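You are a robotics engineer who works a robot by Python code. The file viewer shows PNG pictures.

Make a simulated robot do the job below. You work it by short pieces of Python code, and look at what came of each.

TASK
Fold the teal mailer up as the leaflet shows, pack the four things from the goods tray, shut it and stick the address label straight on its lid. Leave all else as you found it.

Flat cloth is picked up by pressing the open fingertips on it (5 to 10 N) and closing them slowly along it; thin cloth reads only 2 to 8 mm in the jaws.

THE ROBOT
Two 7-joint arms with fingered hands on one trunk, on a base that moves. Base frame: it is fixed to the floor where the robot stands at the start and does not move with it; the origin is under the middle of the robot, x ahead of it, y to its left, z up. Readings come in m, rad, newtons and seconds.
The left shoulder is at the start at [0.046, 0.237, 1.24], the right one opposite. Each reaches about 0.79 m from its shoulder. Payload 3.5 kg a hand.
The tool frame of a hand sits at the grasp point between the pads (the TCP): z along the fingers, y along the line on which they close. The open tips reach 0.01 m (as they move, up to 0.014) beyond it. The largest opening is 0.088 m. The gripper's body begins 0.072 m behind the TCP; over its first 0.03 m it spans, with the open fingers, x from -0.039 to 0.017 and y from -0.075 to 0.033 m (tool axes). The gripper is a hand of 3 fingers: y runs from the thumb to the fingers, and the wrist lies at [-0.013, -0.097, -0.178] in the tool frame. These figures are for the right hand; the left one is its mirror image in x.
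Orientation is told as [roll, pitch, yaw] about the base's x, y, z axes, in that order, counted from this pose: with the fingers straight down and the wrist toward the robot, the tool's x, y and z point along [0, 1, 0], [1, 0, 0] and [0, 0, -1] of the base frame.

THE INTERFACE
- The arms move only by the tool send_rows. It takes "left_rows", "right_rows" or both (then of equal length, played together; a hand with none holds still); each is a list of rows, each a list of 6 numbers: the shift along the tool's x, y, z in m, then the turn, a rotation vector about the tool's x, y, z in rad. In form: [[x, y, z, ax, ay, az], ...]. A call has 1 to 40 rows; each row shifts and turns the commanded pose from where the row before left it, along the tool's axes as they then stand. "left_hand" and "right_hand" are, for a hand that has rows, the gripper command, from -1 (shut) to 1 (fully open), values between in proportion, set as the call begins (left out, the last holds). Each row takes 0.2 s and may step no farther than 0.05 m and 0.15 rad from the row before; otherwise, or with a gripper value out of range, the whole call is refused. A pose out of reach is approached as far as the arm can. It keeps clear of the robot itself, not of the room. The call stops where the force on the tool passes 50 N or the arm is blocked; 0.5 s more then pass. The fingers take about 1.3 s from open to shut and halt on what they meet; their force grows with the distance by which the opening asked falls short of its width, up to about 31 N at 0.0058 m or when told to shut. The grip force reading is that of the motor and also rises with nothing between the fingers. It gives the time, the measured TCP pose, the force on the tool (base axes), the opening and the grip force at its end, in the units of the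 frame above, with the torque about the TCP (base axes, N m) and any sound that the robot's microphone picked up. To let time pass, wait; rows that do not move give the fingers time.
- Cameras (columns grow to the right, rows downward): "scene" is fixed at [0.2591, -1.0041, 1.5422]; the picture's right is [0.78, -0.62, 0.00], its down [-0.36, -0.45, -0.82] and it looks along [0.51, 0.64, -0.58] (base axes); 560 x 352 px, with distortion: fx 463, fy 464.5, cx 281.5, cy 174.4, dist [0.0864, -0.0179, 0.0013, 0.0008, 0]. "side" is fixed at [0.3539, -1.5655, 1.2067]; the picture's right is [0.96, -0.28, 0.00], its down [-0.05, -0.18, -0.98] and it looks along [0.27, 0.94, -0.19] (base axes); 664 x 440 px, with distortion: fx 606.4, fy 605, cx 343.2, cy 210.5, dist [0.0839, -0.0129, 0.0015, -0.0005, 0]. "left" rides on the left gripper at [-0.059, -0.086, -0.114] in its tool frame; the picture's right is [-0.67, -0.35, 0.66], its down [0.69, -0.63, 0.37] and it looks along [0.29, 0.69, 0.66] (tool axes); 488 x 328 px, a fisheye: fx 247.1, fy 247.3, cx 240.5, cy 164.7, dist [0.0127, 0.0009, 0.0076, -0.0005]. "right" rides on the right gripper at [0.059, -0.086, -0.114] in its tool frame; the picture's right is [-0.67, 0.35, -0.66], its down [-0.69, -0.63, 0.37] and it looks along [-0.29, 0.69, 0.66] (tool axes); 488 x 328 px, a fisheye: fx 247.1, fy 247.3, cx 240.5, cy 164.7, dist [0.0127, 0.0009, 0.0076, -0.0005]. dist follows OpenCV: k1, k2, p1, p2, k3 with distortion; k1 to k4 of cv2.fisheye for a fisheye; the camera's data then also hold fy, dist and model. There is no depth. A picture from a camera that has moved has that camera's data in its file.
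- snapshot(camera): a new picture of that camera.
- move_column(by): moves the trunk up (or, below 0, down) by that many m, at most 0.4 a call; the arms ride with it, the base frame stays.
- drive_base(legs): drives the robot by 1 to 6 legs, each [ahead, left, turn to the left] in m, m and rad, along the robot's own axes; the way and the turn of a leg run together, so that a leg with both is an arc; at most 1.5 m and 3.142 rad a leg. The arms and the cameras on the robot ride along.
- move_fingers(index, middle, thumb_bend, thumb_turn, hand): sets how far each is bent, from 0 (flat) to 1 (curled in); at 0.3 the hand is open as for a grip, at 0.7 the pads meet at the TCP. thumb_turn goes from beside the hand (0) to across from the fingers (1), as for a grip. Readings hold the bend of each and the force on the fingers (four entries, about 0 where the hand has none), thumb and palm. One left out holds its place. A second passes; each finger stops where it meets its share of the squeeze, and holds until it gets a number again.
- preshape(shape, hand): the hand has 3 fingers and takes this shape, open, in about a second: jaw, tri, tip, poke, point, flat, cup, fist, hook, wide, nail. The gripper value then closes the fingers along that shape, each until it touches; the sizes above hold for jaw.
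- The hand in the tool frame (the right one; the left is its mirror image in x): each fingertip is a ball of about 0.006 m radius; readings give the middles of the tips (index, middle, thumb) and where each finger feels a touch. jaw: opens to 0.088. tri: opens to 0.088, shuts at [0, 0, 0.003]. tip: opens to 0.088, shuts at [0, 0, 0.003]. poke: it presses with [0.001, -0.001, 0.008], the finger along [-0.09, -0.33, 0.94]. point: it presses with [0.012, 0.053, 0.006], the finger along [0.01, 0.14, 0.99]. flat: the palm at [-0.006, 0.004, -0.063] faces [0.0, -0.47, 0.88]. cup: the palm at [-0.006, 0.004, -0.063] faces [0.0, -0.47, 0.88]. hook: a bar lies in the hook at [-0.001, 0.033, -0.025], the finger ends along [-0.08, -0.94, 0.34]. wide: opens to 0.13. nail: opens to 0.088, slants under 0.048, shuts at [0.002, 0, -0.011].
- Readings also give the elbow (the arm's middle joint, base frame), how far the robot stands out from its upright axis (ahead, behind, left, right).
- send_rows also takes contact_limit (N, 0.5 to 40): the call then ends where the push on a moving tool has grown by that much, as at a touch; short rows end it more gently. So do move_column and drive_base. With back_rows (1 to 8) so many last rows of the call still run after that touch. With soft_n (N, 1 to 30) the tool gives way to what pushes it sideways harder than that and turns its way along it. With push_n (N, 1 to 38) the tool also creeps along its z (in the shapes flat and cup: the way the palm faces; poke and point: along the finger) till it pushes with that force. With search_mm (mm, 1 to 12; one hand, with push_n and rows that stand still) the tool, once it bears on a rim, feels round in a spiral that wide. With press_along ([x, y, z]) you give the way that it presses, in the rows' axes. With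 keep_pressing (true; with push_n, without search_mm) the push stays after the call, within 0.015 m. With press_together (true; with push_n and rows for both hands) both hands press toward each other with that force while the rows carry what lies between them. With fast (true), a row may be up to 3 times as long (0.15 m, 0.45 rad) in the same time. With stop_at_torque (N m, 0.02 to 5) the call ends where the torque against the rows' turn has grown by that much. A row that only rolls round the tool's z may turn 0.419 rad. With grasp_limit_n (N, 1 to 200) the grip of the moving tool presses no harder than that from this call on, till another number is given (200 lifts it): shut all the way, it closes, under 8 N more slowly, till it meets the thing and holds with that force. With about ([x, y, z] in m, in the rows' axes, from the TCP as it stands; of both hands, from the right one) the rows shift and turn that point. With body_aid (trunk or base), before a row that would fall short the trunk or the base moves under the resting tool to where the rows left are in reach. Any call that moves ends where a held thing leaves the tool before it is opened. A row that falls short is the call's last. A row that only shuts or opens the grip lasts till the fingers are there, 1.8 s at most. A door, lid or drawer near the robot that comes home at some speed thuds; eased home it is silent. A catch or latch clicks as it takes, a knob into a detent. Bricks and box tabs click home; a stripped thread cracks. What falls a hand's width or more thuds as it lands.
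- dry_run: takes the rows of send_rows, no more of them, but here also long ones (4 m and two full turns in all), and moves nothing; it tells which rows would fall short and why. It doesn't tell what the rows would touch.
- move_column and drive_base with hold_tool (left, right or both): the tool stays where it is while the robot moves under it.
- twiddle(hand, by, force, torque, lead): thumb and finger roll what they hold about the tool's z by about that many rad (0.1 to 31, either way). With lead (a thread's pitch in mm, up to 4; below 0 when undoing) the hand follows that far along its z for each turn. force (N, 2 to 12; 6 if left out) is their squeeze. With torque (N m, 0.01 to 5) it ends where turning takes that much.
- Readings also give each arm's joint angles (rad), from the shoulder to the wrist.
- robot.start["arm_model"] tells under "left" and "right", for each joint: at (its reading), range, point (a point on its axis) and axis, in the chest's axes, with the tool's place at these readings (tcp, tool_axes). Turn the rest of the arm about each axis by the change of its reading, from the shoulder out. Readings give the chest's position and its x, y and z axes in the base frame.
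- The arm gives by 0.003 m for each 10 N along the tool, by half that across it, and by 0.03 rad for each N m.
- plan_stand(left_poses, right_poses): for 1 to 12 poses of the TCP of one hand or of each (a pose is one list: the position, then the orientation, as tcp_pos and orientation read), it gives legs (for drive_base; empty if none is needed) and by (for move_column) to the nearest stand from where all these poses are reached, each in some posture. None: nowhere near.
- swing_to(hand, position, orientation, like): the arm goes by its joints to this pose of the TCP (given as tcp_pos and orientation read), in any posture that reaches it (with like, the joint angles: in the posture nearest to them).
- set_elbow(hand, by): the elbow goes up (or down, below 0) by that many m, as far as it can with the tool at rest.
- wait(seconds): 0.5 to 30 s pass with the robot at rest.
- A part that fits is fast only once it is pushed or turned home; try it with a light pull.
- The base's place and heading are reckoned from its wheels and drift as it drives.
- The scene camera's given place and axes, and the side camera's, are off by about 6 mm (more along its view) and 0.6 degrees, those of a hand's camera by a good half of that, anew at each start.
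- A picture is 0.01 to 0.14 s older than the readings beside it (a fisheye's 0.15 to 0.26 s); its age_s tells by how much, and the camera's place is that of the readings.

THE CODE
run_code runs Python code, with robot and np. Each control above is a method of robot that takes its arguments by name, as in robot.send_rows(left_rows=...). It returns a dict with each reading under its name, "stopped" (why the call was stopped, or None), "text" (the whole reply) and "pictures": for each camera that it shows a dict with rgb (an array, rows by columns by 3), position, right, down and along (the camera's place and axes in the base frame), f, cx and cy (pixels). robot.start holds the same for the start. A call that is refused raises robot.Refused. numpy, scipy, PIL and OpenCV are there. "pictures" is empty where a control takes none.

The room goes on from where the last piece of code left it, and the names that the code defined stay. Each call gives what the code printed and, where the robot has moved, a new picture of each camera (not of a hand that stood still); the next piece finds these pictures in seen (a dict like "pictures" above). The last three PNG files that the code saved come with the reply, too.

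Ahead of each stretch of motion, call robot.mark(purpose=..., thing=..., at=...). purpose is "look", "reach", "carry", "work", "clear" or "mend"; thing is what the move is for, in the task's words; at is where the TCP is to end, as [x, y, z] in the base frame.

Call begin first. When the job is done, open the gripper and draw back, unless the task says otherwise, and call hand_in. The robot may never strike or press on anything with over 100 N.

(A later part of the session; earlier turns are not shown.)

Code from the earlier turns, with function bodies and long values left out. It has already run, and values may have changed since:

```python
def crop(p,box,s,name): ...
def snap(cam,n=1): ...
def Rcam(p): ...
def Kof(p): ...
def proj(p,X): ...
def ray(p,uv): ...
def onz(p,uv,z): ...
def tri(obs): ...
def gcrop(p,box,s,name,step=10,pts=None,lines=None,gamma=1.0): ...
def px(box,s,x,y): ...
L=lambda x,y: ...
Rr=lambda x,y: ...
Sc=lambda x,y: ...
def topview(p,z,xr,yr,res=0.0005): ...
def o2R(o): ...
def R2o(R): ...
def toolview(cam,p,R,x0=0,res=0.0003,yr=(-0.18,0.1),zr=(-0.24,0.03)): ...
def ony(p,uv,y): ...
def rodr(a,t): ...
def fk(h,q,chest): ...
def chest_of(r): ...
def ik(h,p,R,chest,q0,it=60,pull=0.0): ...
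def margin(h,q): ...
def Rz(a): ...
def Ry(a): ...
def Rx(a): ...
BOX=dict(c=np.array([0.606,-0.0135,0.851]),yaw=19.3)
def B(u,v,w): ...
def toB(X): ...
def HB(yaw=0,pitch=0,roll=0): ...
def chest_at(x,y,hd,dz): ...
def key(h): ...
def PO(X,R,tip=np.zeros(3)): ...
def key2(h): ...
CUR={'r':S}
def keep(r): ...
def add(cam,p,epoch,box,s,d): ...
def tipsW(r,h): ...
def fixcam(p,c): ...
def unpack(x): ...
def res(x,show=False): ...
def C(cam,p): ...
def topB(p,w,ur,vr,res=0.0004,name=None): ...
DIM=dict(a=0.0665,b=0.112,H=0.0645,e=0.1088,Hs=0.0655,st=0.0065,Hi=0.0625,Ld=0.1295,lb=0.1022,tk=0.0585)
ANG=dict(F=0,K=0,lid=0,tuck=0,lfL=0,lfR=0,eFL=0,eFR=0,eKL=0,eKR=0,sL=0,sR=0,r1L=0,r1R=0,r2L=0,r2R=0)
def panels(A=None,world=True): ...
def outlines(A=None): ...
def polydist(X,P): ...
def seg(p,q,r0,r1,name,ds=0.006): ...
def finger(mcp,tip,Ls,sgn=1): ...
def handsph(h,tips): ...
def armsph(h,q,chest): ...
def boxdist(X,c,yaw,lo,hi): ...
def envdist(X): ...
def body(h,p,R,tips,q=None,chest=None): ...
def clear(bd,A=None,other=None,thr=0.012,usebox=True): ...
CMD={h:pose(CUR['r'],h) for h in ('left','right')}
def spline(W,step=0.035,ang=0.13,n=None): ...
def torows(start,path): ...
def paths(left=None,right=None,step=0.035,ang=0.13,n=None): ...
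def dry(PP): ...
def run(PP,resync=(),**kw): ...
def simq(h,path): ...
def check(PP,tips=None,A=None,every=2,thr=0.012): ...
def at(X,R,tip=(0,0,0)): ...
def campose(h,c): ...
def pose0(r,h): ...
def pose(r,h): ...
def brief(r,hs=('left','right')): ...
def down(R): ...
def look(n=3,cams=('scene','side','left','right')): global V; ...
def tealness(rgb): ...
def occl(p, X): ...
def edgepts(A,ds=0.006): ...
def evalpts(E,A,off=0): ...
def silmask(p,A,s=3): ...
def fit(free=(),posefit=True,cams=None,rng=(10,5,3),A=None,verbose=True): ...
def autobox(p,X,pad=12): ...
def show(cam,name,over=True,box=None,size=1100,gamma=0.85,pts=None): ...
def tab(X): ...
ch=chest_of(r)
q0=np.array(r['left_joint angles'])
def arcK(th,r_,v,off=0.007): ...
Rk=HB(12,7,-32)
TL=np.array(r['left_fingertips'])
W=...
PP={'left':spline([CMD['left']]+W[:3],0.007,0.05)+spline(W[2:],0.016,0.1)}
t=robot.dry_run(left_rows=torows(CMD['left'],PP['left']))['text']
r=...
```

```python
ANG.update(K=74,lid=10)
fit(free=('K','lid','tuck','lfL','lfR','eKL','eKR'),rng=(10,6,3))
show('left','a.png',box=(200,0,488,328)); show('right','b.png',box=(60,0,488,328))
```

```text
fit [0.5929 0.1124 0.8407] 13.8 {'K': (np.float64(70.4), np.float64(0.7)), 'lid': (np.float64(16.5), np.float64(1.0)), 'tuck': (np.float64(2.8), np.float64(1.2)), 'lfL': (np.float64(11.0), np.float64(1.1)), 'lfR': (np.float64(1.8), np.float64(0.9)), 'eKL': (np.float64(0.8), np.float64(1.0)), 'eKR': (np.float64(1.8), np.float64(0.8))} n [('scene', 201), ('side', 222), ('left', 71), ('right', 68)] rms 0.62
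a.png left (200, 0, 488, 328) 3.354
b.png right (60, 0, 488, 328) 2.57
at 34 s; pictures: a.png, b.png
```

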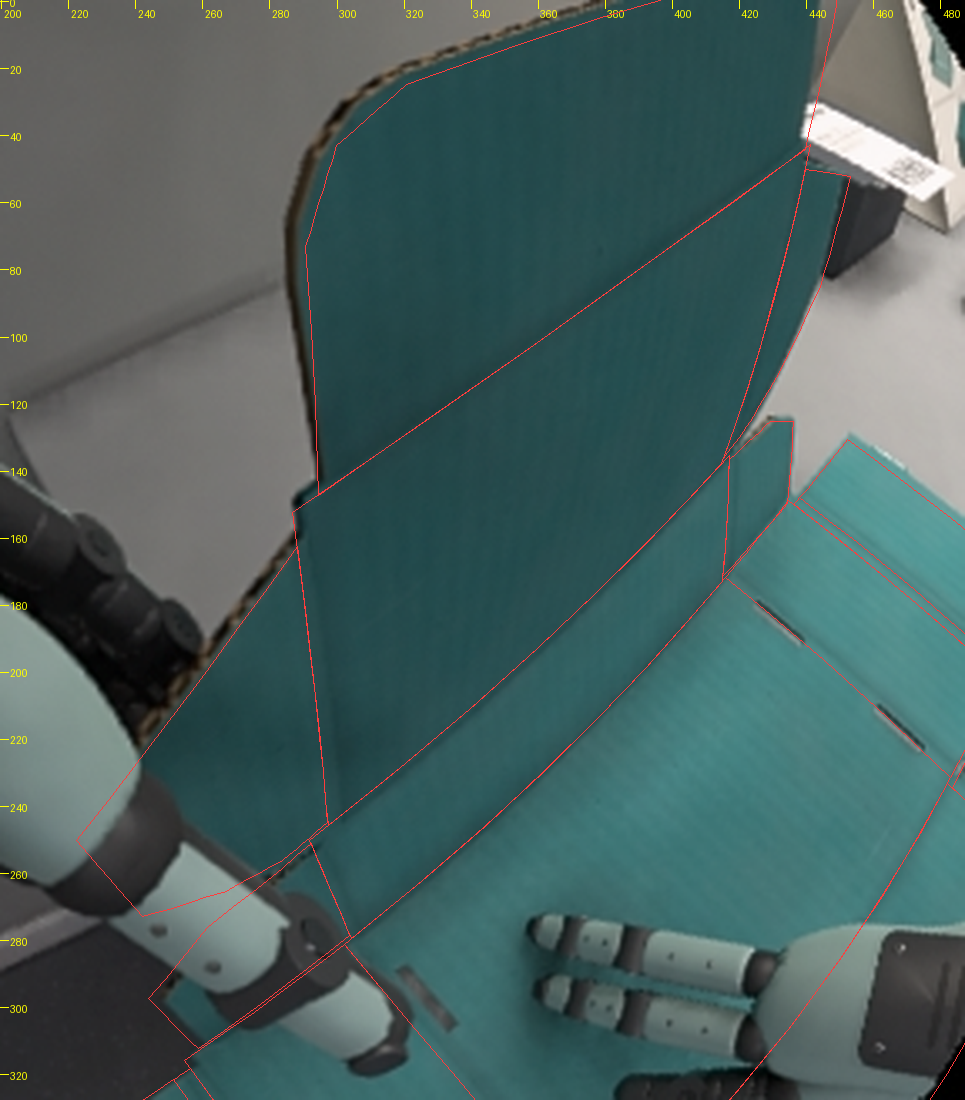

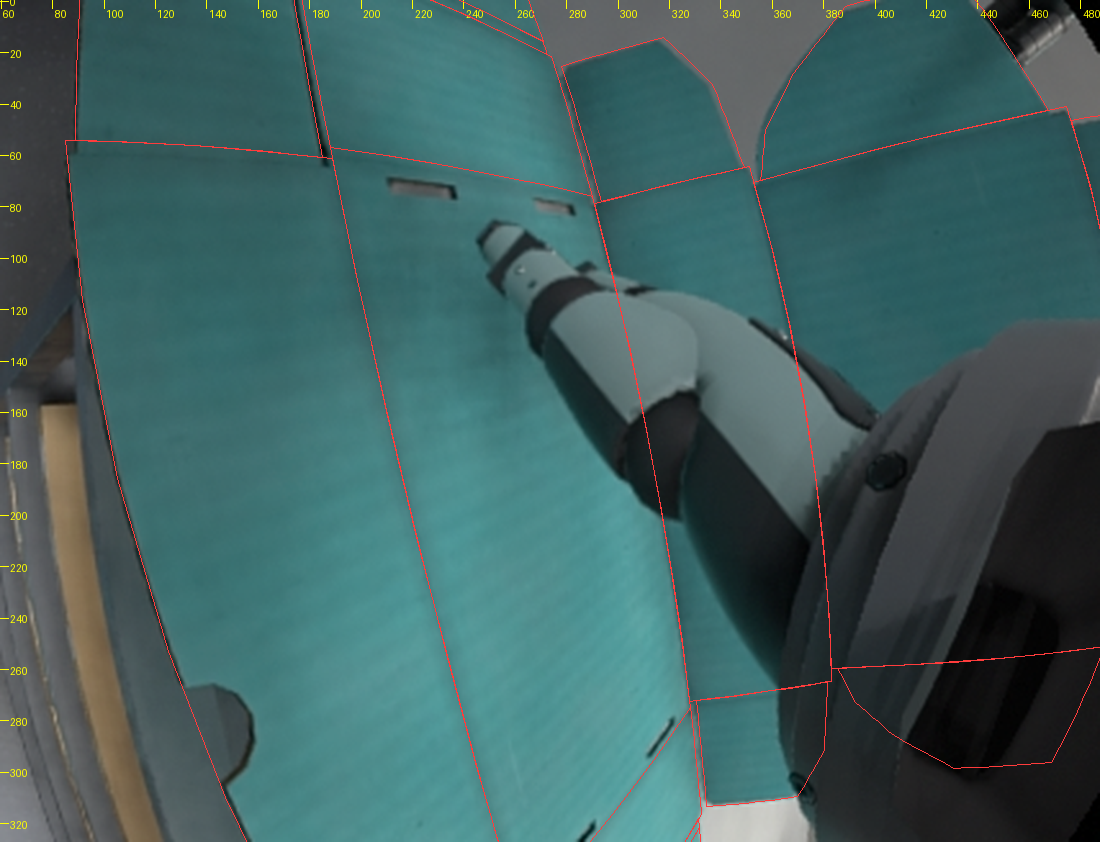

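```python
def arcK2(K,ld,rl=0.095,v=0.123,off=0.0045):
    k=np.radians(K); t=np.radians(K+ld); H=DIM['H']
    return B(DIM['a']+H*np.cos(k)+rl*np.cos(t)+off*np.sin(t),v,0.001+H*np.sin(k)+rl*np.sin(t)-off*np.cos(t))
print(toB(arcK2(70.4,16.5)),toB(CMD['left'][0]+CMD['left'][1]@TL[0]))
W=[at(arcK2(82,17),HB(-22,5,-30),TL[0]),at(arcK2(94,18),HB(-32,4,-30),TL[0]),at(arcK2(105,18.5),HB(-40,3,-28),TL[0]),at(arcK2(115,19),HB(-46,2,-26),TL[0])]
PP=paths(left=W,step=0.016,ang=0.08)
check(PP,A=lambda s:dict(K=70+45*s,lid=16.5+2.5*s),every=3); t=robot.dry_run(left_rows=torows(CMD['left'],PP['left']))['text']; print(t)
```

```text
[0.09776753 0.123      0.15638033] [0.10107098 0.12285597 0.1573537 ]
0 left m0.84 e0.000 index3~lfL:-6 middle3~lfL:-4 index2~lfL:1 middle2~lfL:10
0 right middle3~base:-1 index3~base:0 middle3~table:1 index3~table:2 middle2~base:11
3 left m0.78 e0.000 index3~lfL:-7 middle3~lfL:1 index2~lfL:7
3 right middle3~base:-1 index3~base:0 middle3~table:1 index3~table:2 middle2~base:11
6 left m0.69 e0.000 index3~lfL:-3 middle3~lfL:4 index2~lfL:10
6 right middle3~base:-1 index3~base:0 middle3~table:1 index3~table:2 middle2~base:11
8 left m0.63 e0.000 index3~lfL:0 middle3~lfL:6 index2~lfL:12
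8 right middle3~base:-1 index3~base:0 middle3~table:1 index3~table:2 fore~tuck:3 wrist~tuck:5 middle2~base:11
every row is in reach
left fingertips at the last pose, as now bent (base frame): [[0.535, 0.227, 0.971], [0.546, 0.236, 0.966], [0.482, 0.263, 0.98]]
at 34 s; pictures: scene, side
```

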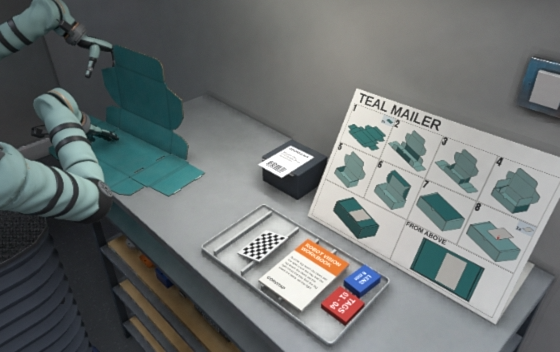

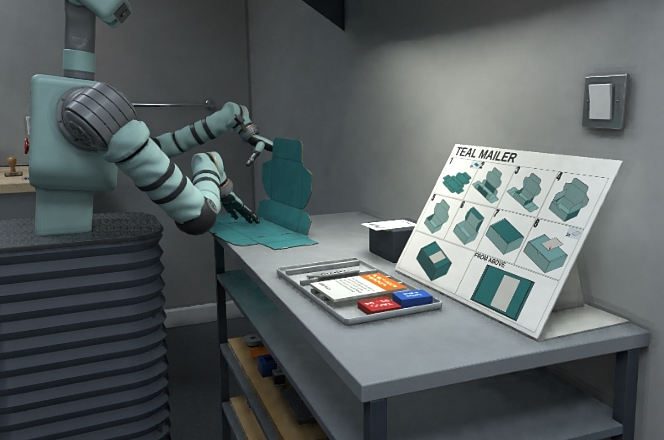

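```python
robot.mark(purpose='work',thing='teal mailer back wall',at=list(W[-1][0]))
r=run(PP); print(r['right_force'])
look(); ANG.update(K=115,lid=19); fit(free=('K','lid','tuck','lfL','lfR'),rng=(10,6,3)); show('scene','a.png'); show('side','b.png')
```

```text
t 36.6 stopped: None
  left box [-23.3 126.7 128.3] err [-2.4 -0.8 -0.9] 0.3 Fbox [0.9 1.6 1.1] open 0.0491 ff [1.2, 0.1, 0.0, 0.0, 0.0, 0.1] q [0.464, 1.007, -0.091, 1.911, 2.129, -1.682, 0.543] elb [0.2476, 0.4243, 1.0259]
    tips box [[-28.5, 125.2, 130.5], [-16.0, 130.7, 123.7], [-70.5, 172.4, 139.4]] bend [0.73, 0.72, 0.0, 0.93]
  > left_touch: [[-0.0084, -0.0032, 0.0071], -, -]
  > right_touch: [[0.0112, 0.0823, -0.0174], [-0.0083, 0.0884, -0.0134], -]
[1.1, -1.8, 10.5]
fit [0.5933 0.1093 0.8407] 13.97 {'K': (np.float64(122.9), np.float64(0.3)), 'lid': (np.float64(11.4), np.float64(0.5)), 'tuck': (np.float64(-10.6), np.float64(0.8)), 'lfL': (np.float64(4.8), np.float64(1.5)), 'lfR': (np.float64(-1.2), np.float64(0.7))} n [('scene', 234), ('side', 163), ('left', 162), ('right', 50)] rms 0.58
a.png scene (23, 61, 229, 221) 5.34
b.png side (172, 133, 342, 273) 6.471
at 37 s; pictures: scene, right, left, side, a.png, b.png
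```

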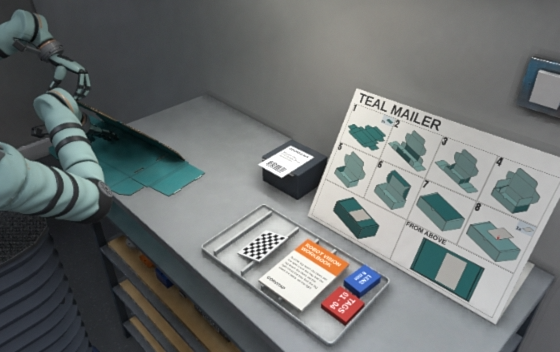

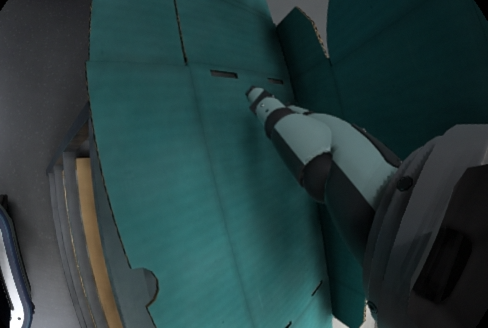

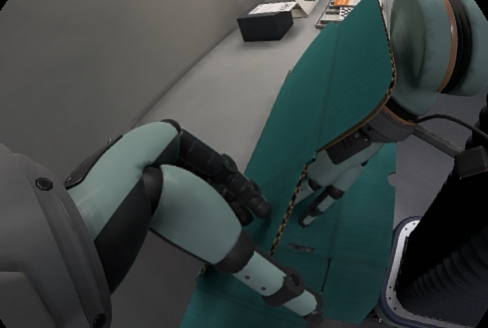

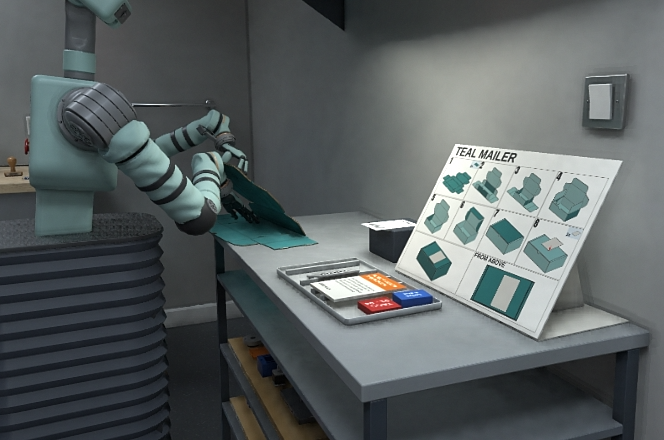

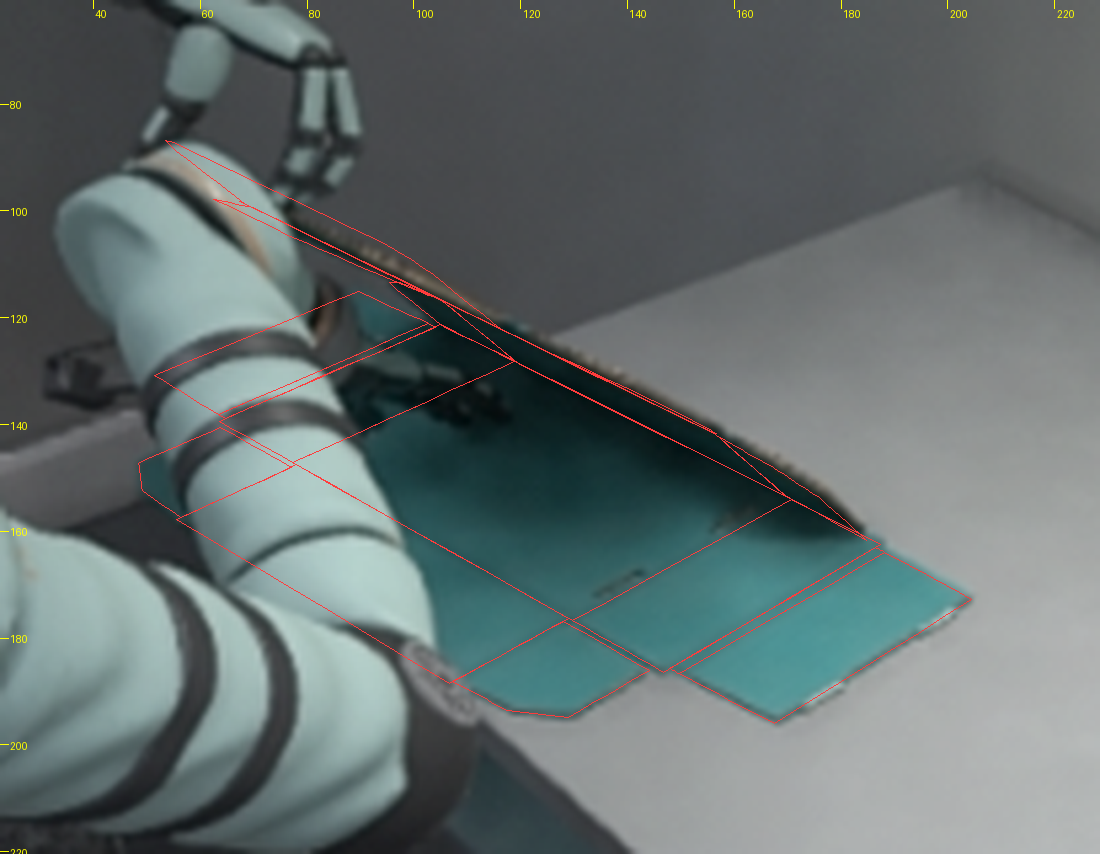

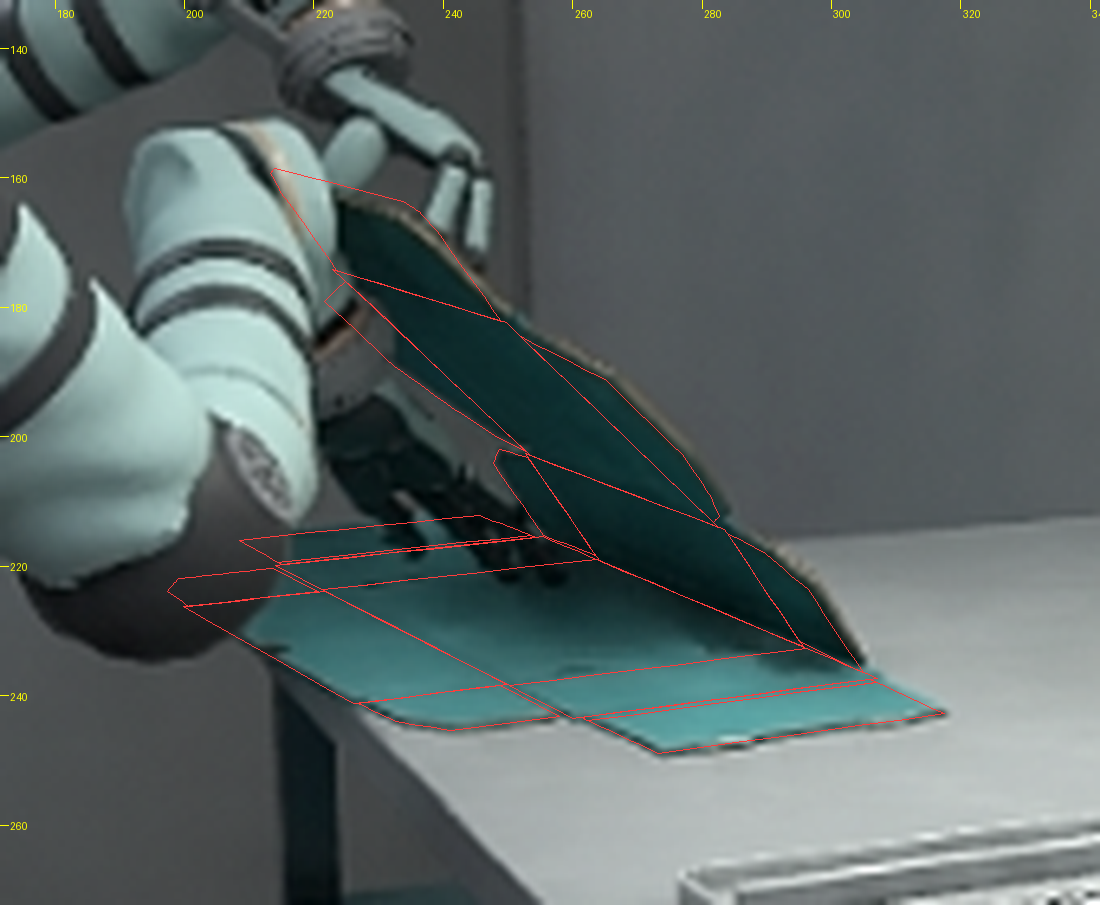

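```python
W=[at(arcK2(108,14),HB(-42,3,-28),TL[0]),at(arcK2(96,7,v=0.126),HB(-36,4,-30),TL[0]),at(arcK2(84,0,v=0.13),HB(-32,5,-30),TL[0])]
PP=paths(left=W,step=0.022,ang=0.08)
robot.mark(purpose='clear',thing='teal mailer back wall',at=list(W[-1][0]))
r=run(PP); print(r['right_force'])
look(); ANG.update(K=92,lid=2,tuck=0,lfL=2); fit(free=('K','lid','tuck','lfL','lfR'),rng=(14,8,4,3)); show('side','b.png')
```

```text
t 38.3 stopped: None
  left box [ 86.1 136.4 157.7] err [-2.8  1.5  0.6] 0.1 Fbox [ 0.2 -1.   0.2] open 0.0483 ff [0.4, 0.0, 0.0, 0.0, 0.0, 0.0] q [0.78, 0.946, -0.218, 1.503, 2.065, -1.702, 0.646] elb [0.3253, 0.4069, 1.0581]
    tips box [[81.7, 133.8, 160.4], [91.9, 142.0, 152.5], [30.3, 169.8, 172.3]] bend [0.74, 0.72, 0.0, 0.94]
  > left_touch: [[-0.0075, -0.0073, 0.0022], -, -]
  > right_touch: [[0.011, 0.0807, -0.0161], [-0.0071, 0.0894, -0.0133], -]
[1.5, -0.5, 9.1]
fit [0.5936 0.111  0.8407] 13.79 {'K': (np.float64(85.7), np.float64(0.7)), 'lid': (np.float64(2.4), np.float64(1.1)), 'tuck': (np.float64(6.7), np.float64(1.0)), 'lfL': (np.float64(4.9), np.float64(0.9)), 'lfR': (np.float64(2.8), np.float64(1.0))} n [('scene', 203), ('side', 222), ('left', 61), ('right', 67)] rms 0.58
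b.png side (172, 111, 342, 273) 6.471
at 38 s; pictures: scene, right, left, side, b.png
```

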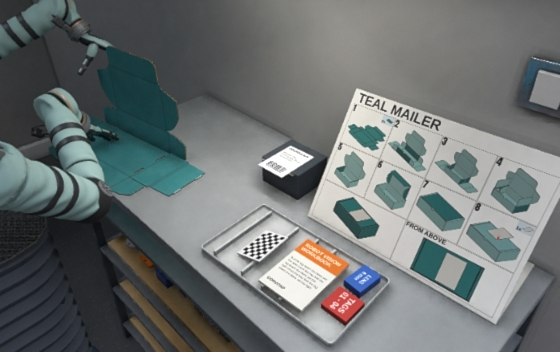

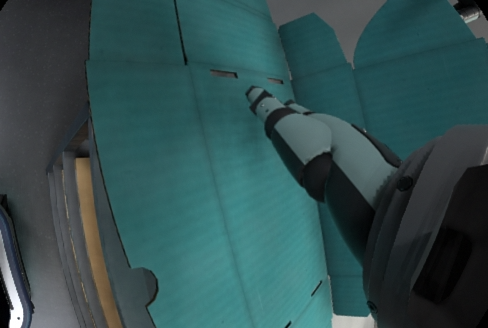

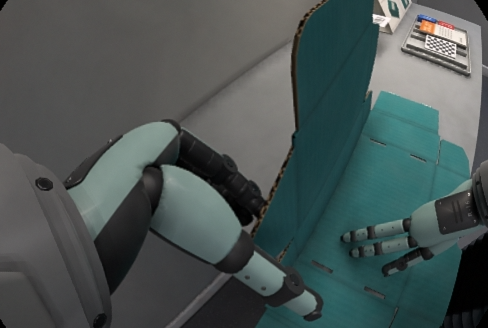

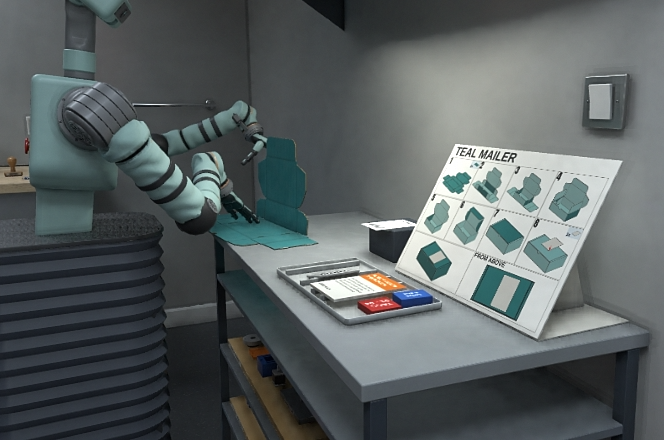

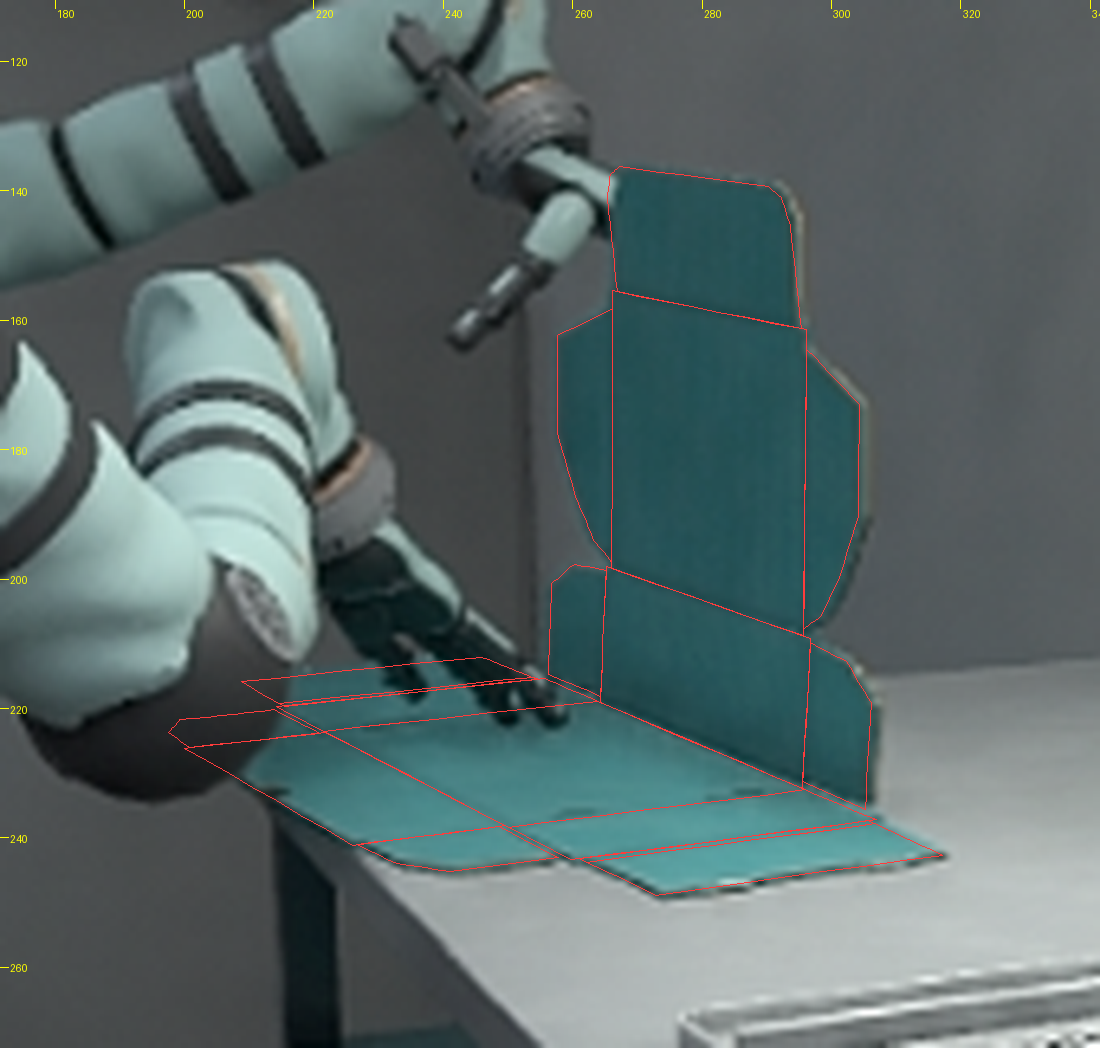

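```python
for i in range(3):
    r=keep(robot.wait(seconds=0.7)); print(r['t'],r['left_finger forces'],r['left_force'],r['left_bend'],r['left_fingertips'][0])
look(); fit(free=('K','lid','tuck','lfL','lfR'),rng=(4,3))
```

```text
39.0 [0.1, 0.1, 0.1, 0.0, 0.0, 0.0] [0.2, 0.3, 0.0] [0.73, 0.72, 0.0, 0.94] [-0.0052, -0.0026, 0.0002]
39.7 [0.3, 0.0, 0.1, 0.0, 0.1, 0.1] [0.1, 0.8, 0.3] [0.73, 0.72, 0.0, 0.94] [-0.0052, -0.0026, 0.0002]
40.4 [0.3, 0.0, 0.0, 0.1, 0.0, 0.0] [0.9, -0.1, -0.6] [0.73, 0.72, 0.0, 0.94] [-0.0052, -0.0026, 0.0002]
fit [0.5936 0.1108 0.8407] 13.94 {'K': (np.float64(85.2), np.float64(0.7)), 'lid': (np.float64(3.2), np.float64(1.0)), 'tuck': (np.float64(6.5), np.float64(1.0)), 'lfL': (np.float64(5.0), np.float64(0.9)), 'lfR': (np.float64(2.7), np.float64(0.9))} n [('scene', 203), ('side', 220), ('left', 103), ('right', 65)] rms 0.59
at 40 s; pictures: scene, right, side
```

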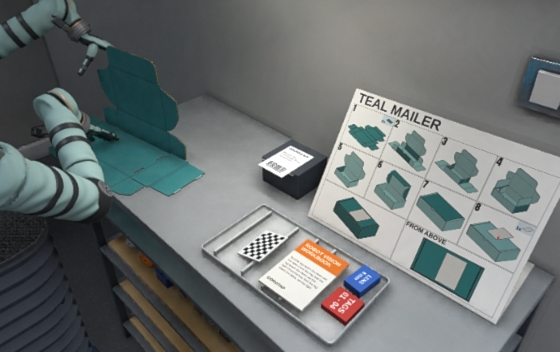

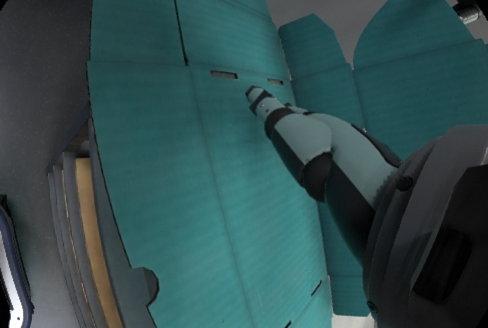

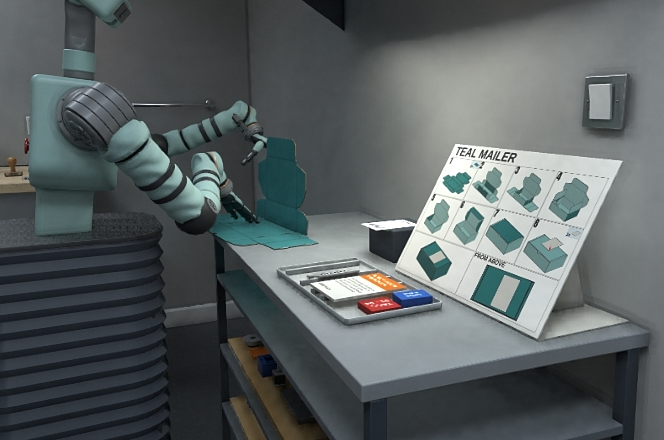

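```python
def sync(*hs):
    for h in hs: CMD[h]=campose(h,robot.snapshot(camera=h)['pictures'][h])
sync('right'); p,R=CMD['right']; du=Rz(BOX['yaw'])@np.array([-0.052,-0.012,0]); up=np.array([0,0,1.])
Wr=[(p+up*0.008+du*0.03,R),(p+up*0.012+du*0.5,R),(p+up*0.006+du,R)]
Wl=[at(arcK2(73,0,v=0.128),HB(-28,5,-30),TL[0])]
PP=paths(left=Wl,right=Wr,n=6)
bdR=body('right',*Wr[-1],r['right_fingertips'],simq('right',PP['right'])[-1][0],chest_of(r))
for K in (128,132,136): print(K,clear(bdR,dict(K=K,lid=13,tuck=3),thr=0.02))
robot.mark(purpose='reach',thing='teal mailer',at=list(Wr[-1][0]))
r=run(PP)
p,R=CMD['right']; r=run({'right':[(p,R)]*3},resync=('right',),push_n=10,keep_pressing=True,press_along=down(R))
look(); ANG.update(K=78,lid=1); fit(free=('K','lid','tuck','lfL','lfR'),rng=(10,6,3)); print(r['left_finger forces'])
```

```text
128 index3~base:4 middle3~base:4 index3~table:6 middle3~table:6 middle2~base:16 index3~F:17 middle2~table:18 index2~base:19 wrist~tuck:19 flange~tuck:20
132 flange~tuck:3 index3~base:4 middle3~base:4 wrist~tuck:4 index3~table:6 middle3~table:6 middle2~base:16 index3~F:17 middle2~table:18 index2~base:19
136 flange~tuck:-14 wrist~tuck:-6 index3~base:4 middle3~base:4 index3~table:6 middle3~table:6 palm~tuck:15 middle2~base:16 index3~F:17 middle2~table:18 fore~tuck:19 index2~base:19
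t 42.7 stopped: None
  left box [115.8 134.4 150.6] err [-2.5  1.3  0.4] 0.1 Fbox [-1.  -0.7  0.3] open 0.0483 ff [0.0, 0.0, 0.0, 0.1, 0.0, 0.0] q [0.84, 0.901, -0.241, 1.398, 1.986, -1.667, 0.642] elb [0.3418, 0.3943, 1.0592]
    tips box [[111.6, 131.4, 153.3], [121.1, 140.3, 145.4], [57.8, 163.7, 165.3]] bend [0.74, 0.72, 0.0, 0.94]
  right box [-109.6    8.2    1.9] err [-1.4  0.5 -2.5] 1.8 Fbox [ 0.5 -1.  -0.1] open 0.0 ff [0.0, 0.5, 0.0, 0.1, 0.0, 0.0] q [0.833, -0.033, -1.07, 1.726, 0.899, -2.166, 1.41] elb [0.424, -0.2131, 0.9435]
    tips box [[-46.6, 62.2, 7.4], [-27.5, 51.3, 6.3], [-86.9, 70.0, 25.4]] bend [0.0, 0.0, 0.7, 0.0]
  > right_touch: [-, [-0.0078, 0.0899, -0.011], -]
t 43.8 stopped: None
  right box [-110.1    8.1   -1.3] err [0. 0. 0.] 0.0 Fbox [-1.7 -2.4  7. ] open 0.0808 ff [1.4, 4.9, 0.1, 0.0, 0.0, 0.0] q [0.831, -0.024, -1.087, 1.728, 0.871, -2.135, 1.408] elb [0.4227, -0.218, 0.943]
    tips box [[-46.2, 61.5, 7.2], [-27.5, 50.1, 6.7], [-87.7, 69.7, 23.1]] bend [0.0, 0.0, 0.7, 0.0]
  > right_touch: [[0.0106, 0.0819, -0.0167], [-0.0088, 0.0906, -0.0132], -]
fit [0.589  0.1096 0.8407] 15.1 {'K': (np.float64(74.7), np.float64(0.7)), 'lid': (np.float64(5.1), np.float64(1.0)), 'tuck': (np.float64(2.6), np.float64(1.0)), 'lfL': (np.float64(4.1), np.float64(0.9)), 'lfR': (np.float64(2.6), np.float64(1.0))} n [('scene', 202), ('side', 237), ('left', 107), ('right', 93)] rms 0.67
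[0.0, 0.0, 0.1, 0.0, 0.1, 0.0]
at 44 s; pictures: scene, right, left, side
```

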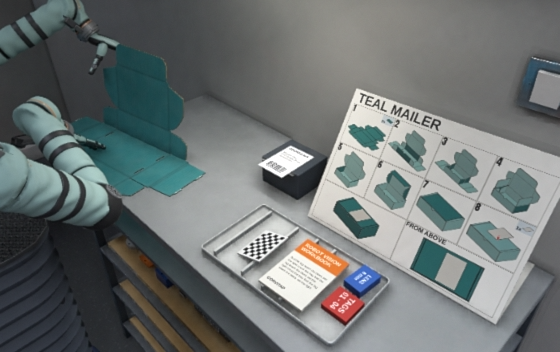

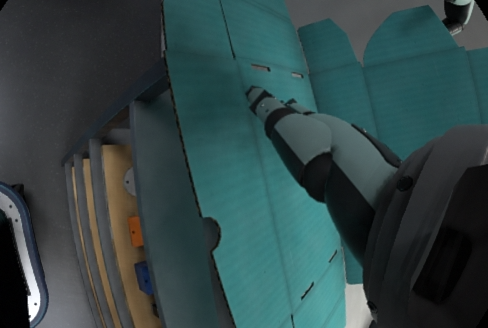

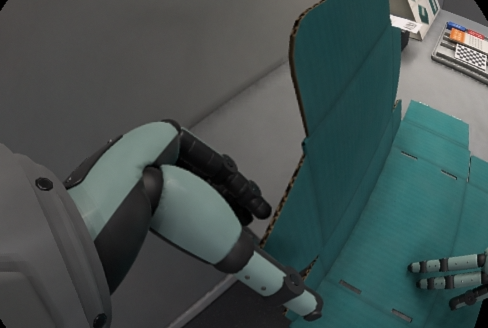

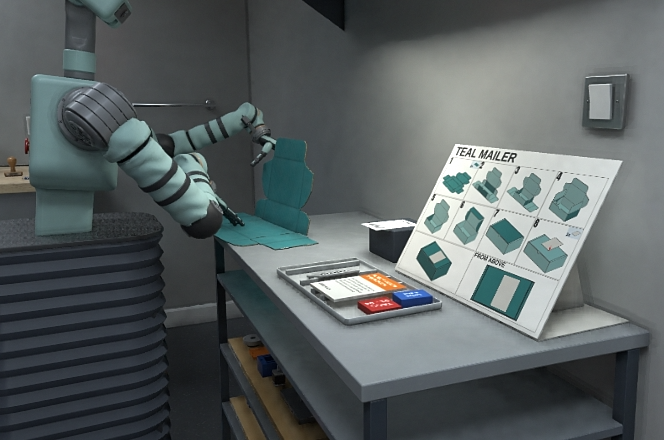

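```python
TL=np.array(r['left_fingertips']); sync('left')
A2=lambda K,ld,off: arcK2(K,ld,rl=0.091,v=0.123,off=off)
W=[at(A2(88,7,.008),HB(-34,5,-30),TL[0]),at(A2(103,10,.008),HB(-40,3,-28),TL[0]),at(A2(118,13,.009),HB(-46,2,-26),TL[0]),at(A2(127,13.5,.009),HB(-50,0,-25),TL[0]),at(A2(132,14,.009),HB(-52,-1,-24),TL[0])]
PP=paths(left=W,step=0.022,ang=0.08)
check(PP,A=lambda s:dict(K=75+57*s,lid=5+9*s),every=4); t=robot.dry_run(left_rows=torows(CMD['left'],PP['left']))['text']; print(t)
if t.startswith('every row'):
    robot.mark(purpose='work',thing='teal mailer back wall',at=list(W[-1][0]))
    r=run(PP); print(r['right_force'])
    look(); ANG.update(K=132,lid=14,tuck=2); fit(free=('K','lid','tuck'),rng=(8,5,3)); show('side','b.png'); show('left','a.png',box=(150,0,488,328))
```

```text
0 left m0.84 e0.000 index3~lfL:-6 index2~lfL:6 middle3~lfL:6
0 right index3~base:-1 middle3~base:-1 index3~table:1 middle3~table:1 middle2~base:10 middle2~table:12
4 left m0.75 e0.000 index3~lfL:-1 middle3~lfL:8
4 right index3~base:-1 middle3~base:-1 index3~table:1 middle3~table:1 middle2~base:10 middle2~table:12
8 left m0.54 e0.000 index3~lfL:3 middle3~lfL:6
8 right index3~base:-1 middle3~base:-1 wrist~tuck:-1 index3~table:1 middle3~table:1 flange~tuck:2 middle2~base:10 middle2~table:12
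every row is in reach
left fingertips at the last pose, as now bent (base frame): [[0.511, 0.216, 0.947], [0.524, 0.222, 0.942], [0.462, 0.255, 0.952]]
t 46.1 stopped: None
  left box [-41.8 122.  104.8] err [-0.2 -1.9 -0.6] 0.2 Fbox [ 1.9 -0.1  1.9] open 0.0488 ff [2.4, 0.0, 0.0, 0.0, 0.0, 0.0] q [0.356, 0.956, -0.058, 1.993, 2.086, -1.658, 0.424] elb [0.2273, 0.4178, 1.0062]
    tips box [[-47.2, 121.1, 106.7], [-33.8, 125.1, 100.6], [-84.2, 172.9, 112.4]] bend [0.73, 0.72, 0.0, 0.94]
  > left_touch: [[-0.0083, -0.0036, 0.0069], -, -]
  > right_touch: [[0.0112, 0.0811, -0.0171], [-0.0081, 0.09, -0.0147], -]
[-0.2, 0.3, 10.9]
fit [0.5903 0.108  0.8407] 14.89 {'K': (np.float64(132.8), np.float64(0.3)), 'lid': (np.float64(12.3), np.float64(0.5)), 'tuck': (np.float64(3.2), np.float64(1.1))} n [('scene', 329), ('side', 246), ('left', 120), ('right', 43)] rms 0.65
b.png side (170, 150, 342, 274) 6.395
a.png left (150, 0, 488, 328) 3.254
at 46 s; pictures: scene, right, left, side, b.png, a.png
```

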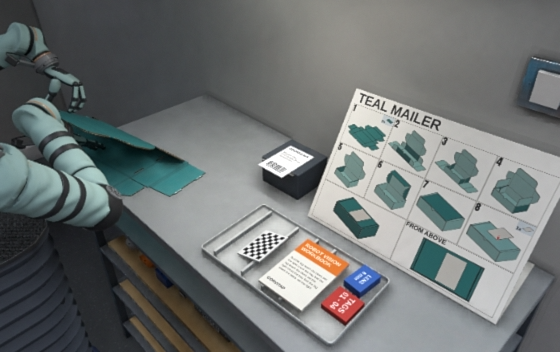

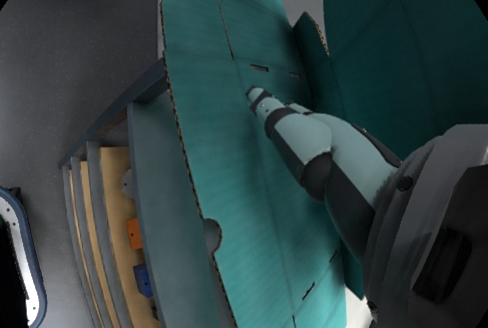

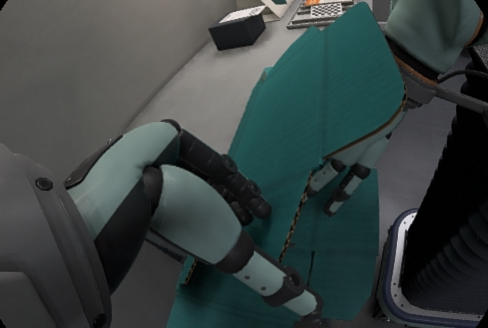

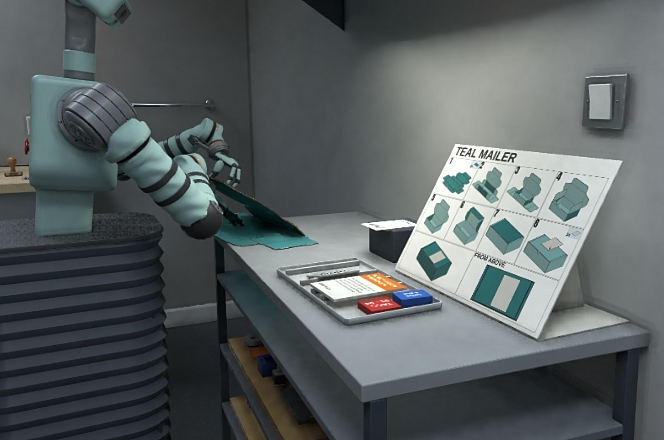

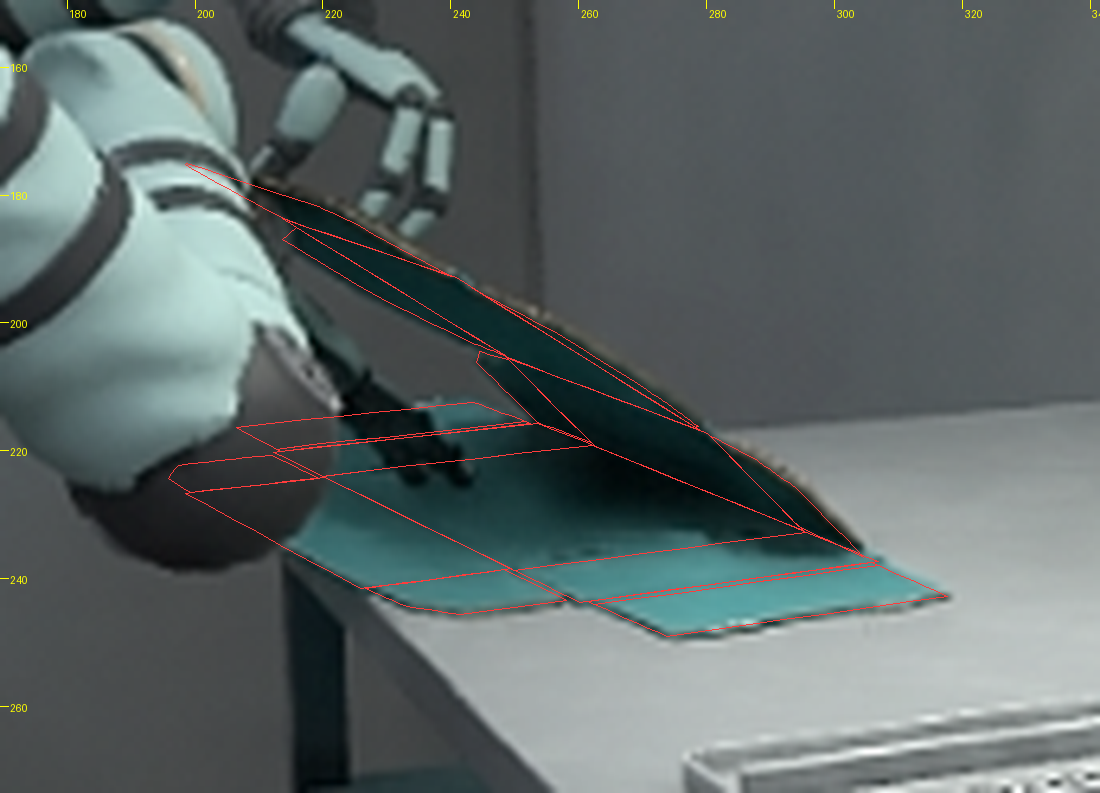

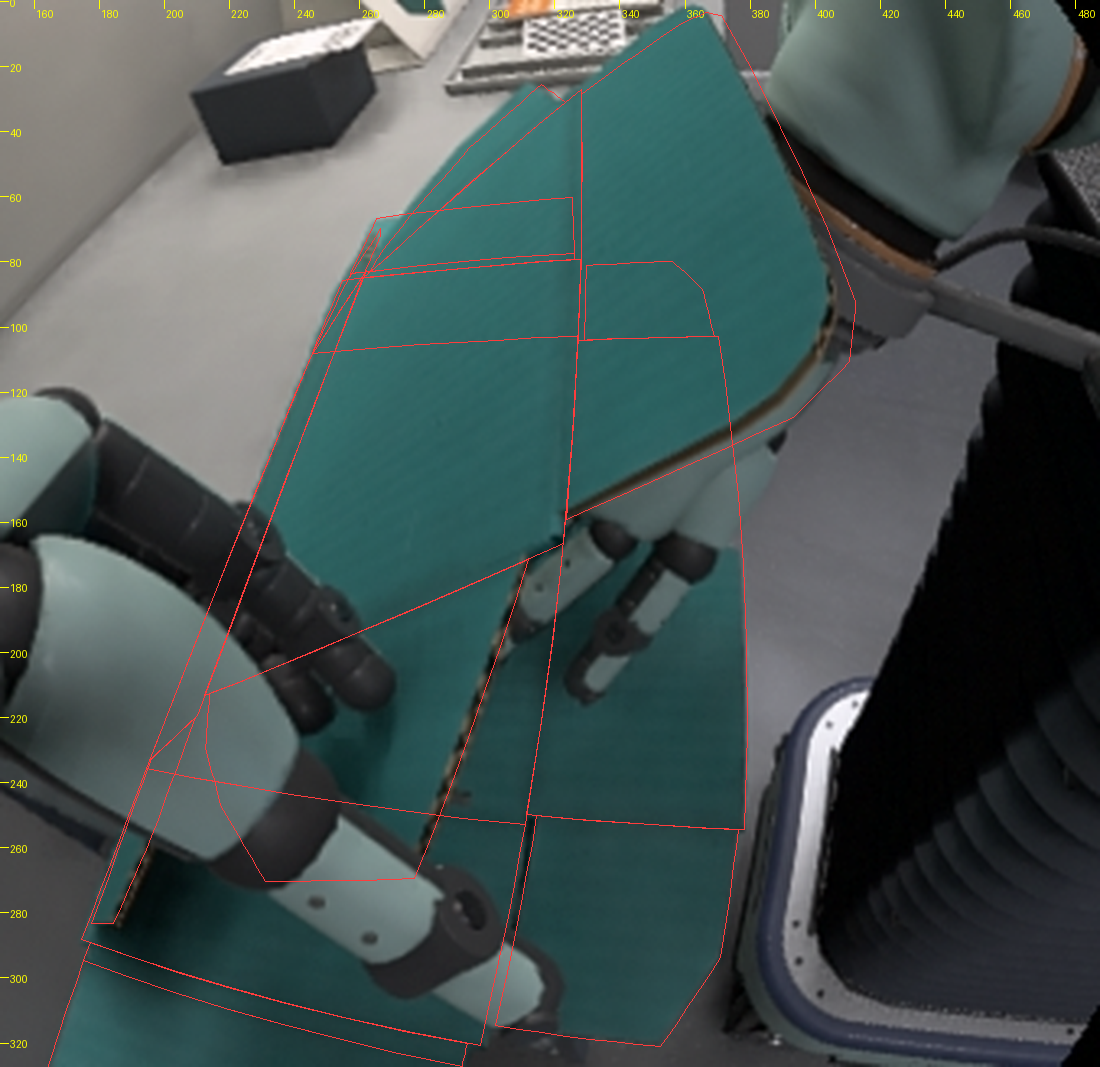

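```python
W=[at(A2(118,13,.009),HB(-48,1,-26),TL[0]),at(A2(100,9,.009),HB(-44,2,-27),TL[0]),at(arcK2(84,4,rl=0.091,v=0.135,off=.009),HB(-44,2,-27),TL[0]),at(B(0.088,0.165,0.15),HB(-46,0,-22),TL[0]),at(B(0.075,0.195,0.145),HB(-48,-3,-16),TL[0]),at(B(0.02,0.215,0.13),HB(-52,-12,-8),TL[0])]
PP=paths(left=W,step=0.028,ang=0.1); t=robot.dry_run(left_rows=torows(CMD['left'],PP['left']))['text']; print(t)
robot.mark(purpose='clear',thing='teal mailer back wall',at=list(W[-1][0]))
r=run(PP)
r=keep(robot.preshape(shape='jaw',hand='left'))
look(); ANG.update(K=86,lid=6,tuck=2,lfL=6); fit(free=('K','lid','tuck','lfL','lfR'),rng=(12,6,3)); show('side','b.png')
```

```text
every row is in reach
left fingertips at the last pose, as now bent (base frame): [[0.554, 0.32, 0.97], [0.567, 0.327, 0.97], [0.504, 0.358, 0.963]]
t 48.9 stopped: None
  left box [ 26.9 215.7 129.6] err [ 1.2 -0.4 -0.5] 0.6 Fbox [-0.4  0.2  0.3] open 0.0481 ff [0.1, 0.0, 0.1, 0.0, 0.1, 0.0] q [0.314, 0.948, 0.194, 1.824, 2.044, -1.639, 0.023] elb [0.2151, 0.419, 1.0034]
    tips box [[21.2, 214.6, 129.5], [35.7, 219.2, 128.4], [-17.6, 264.9, 123.9]] bend [0.74, 0.72, 0.0, 0.94]
  > right_touch: [[0.0115, 0.0807, -0.0177], [-0.008, 0.0897, -0.0131], -]
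fit [0.5901 0.1098 0.8407] 14.87 {'K': (np.float64(87.9), np.float64(0.6)), 'lid': (np.float64(3.4), np.float64(0.8)), 'tuck': (np.float64(3.3), np.float64(1.2)), 'lfL': (np.float64(3.4), np.float64(1.0)), 'lfR': (np.float64(0.9), np.float64(1.0))} n [('scene', 209), ('side', 234), ('left', 125), ('right', 95)] rms 0.6
b.png side (170, 111, 342, 273) 6.395
at 50 s; pictures: scene, left, side, b.png
```

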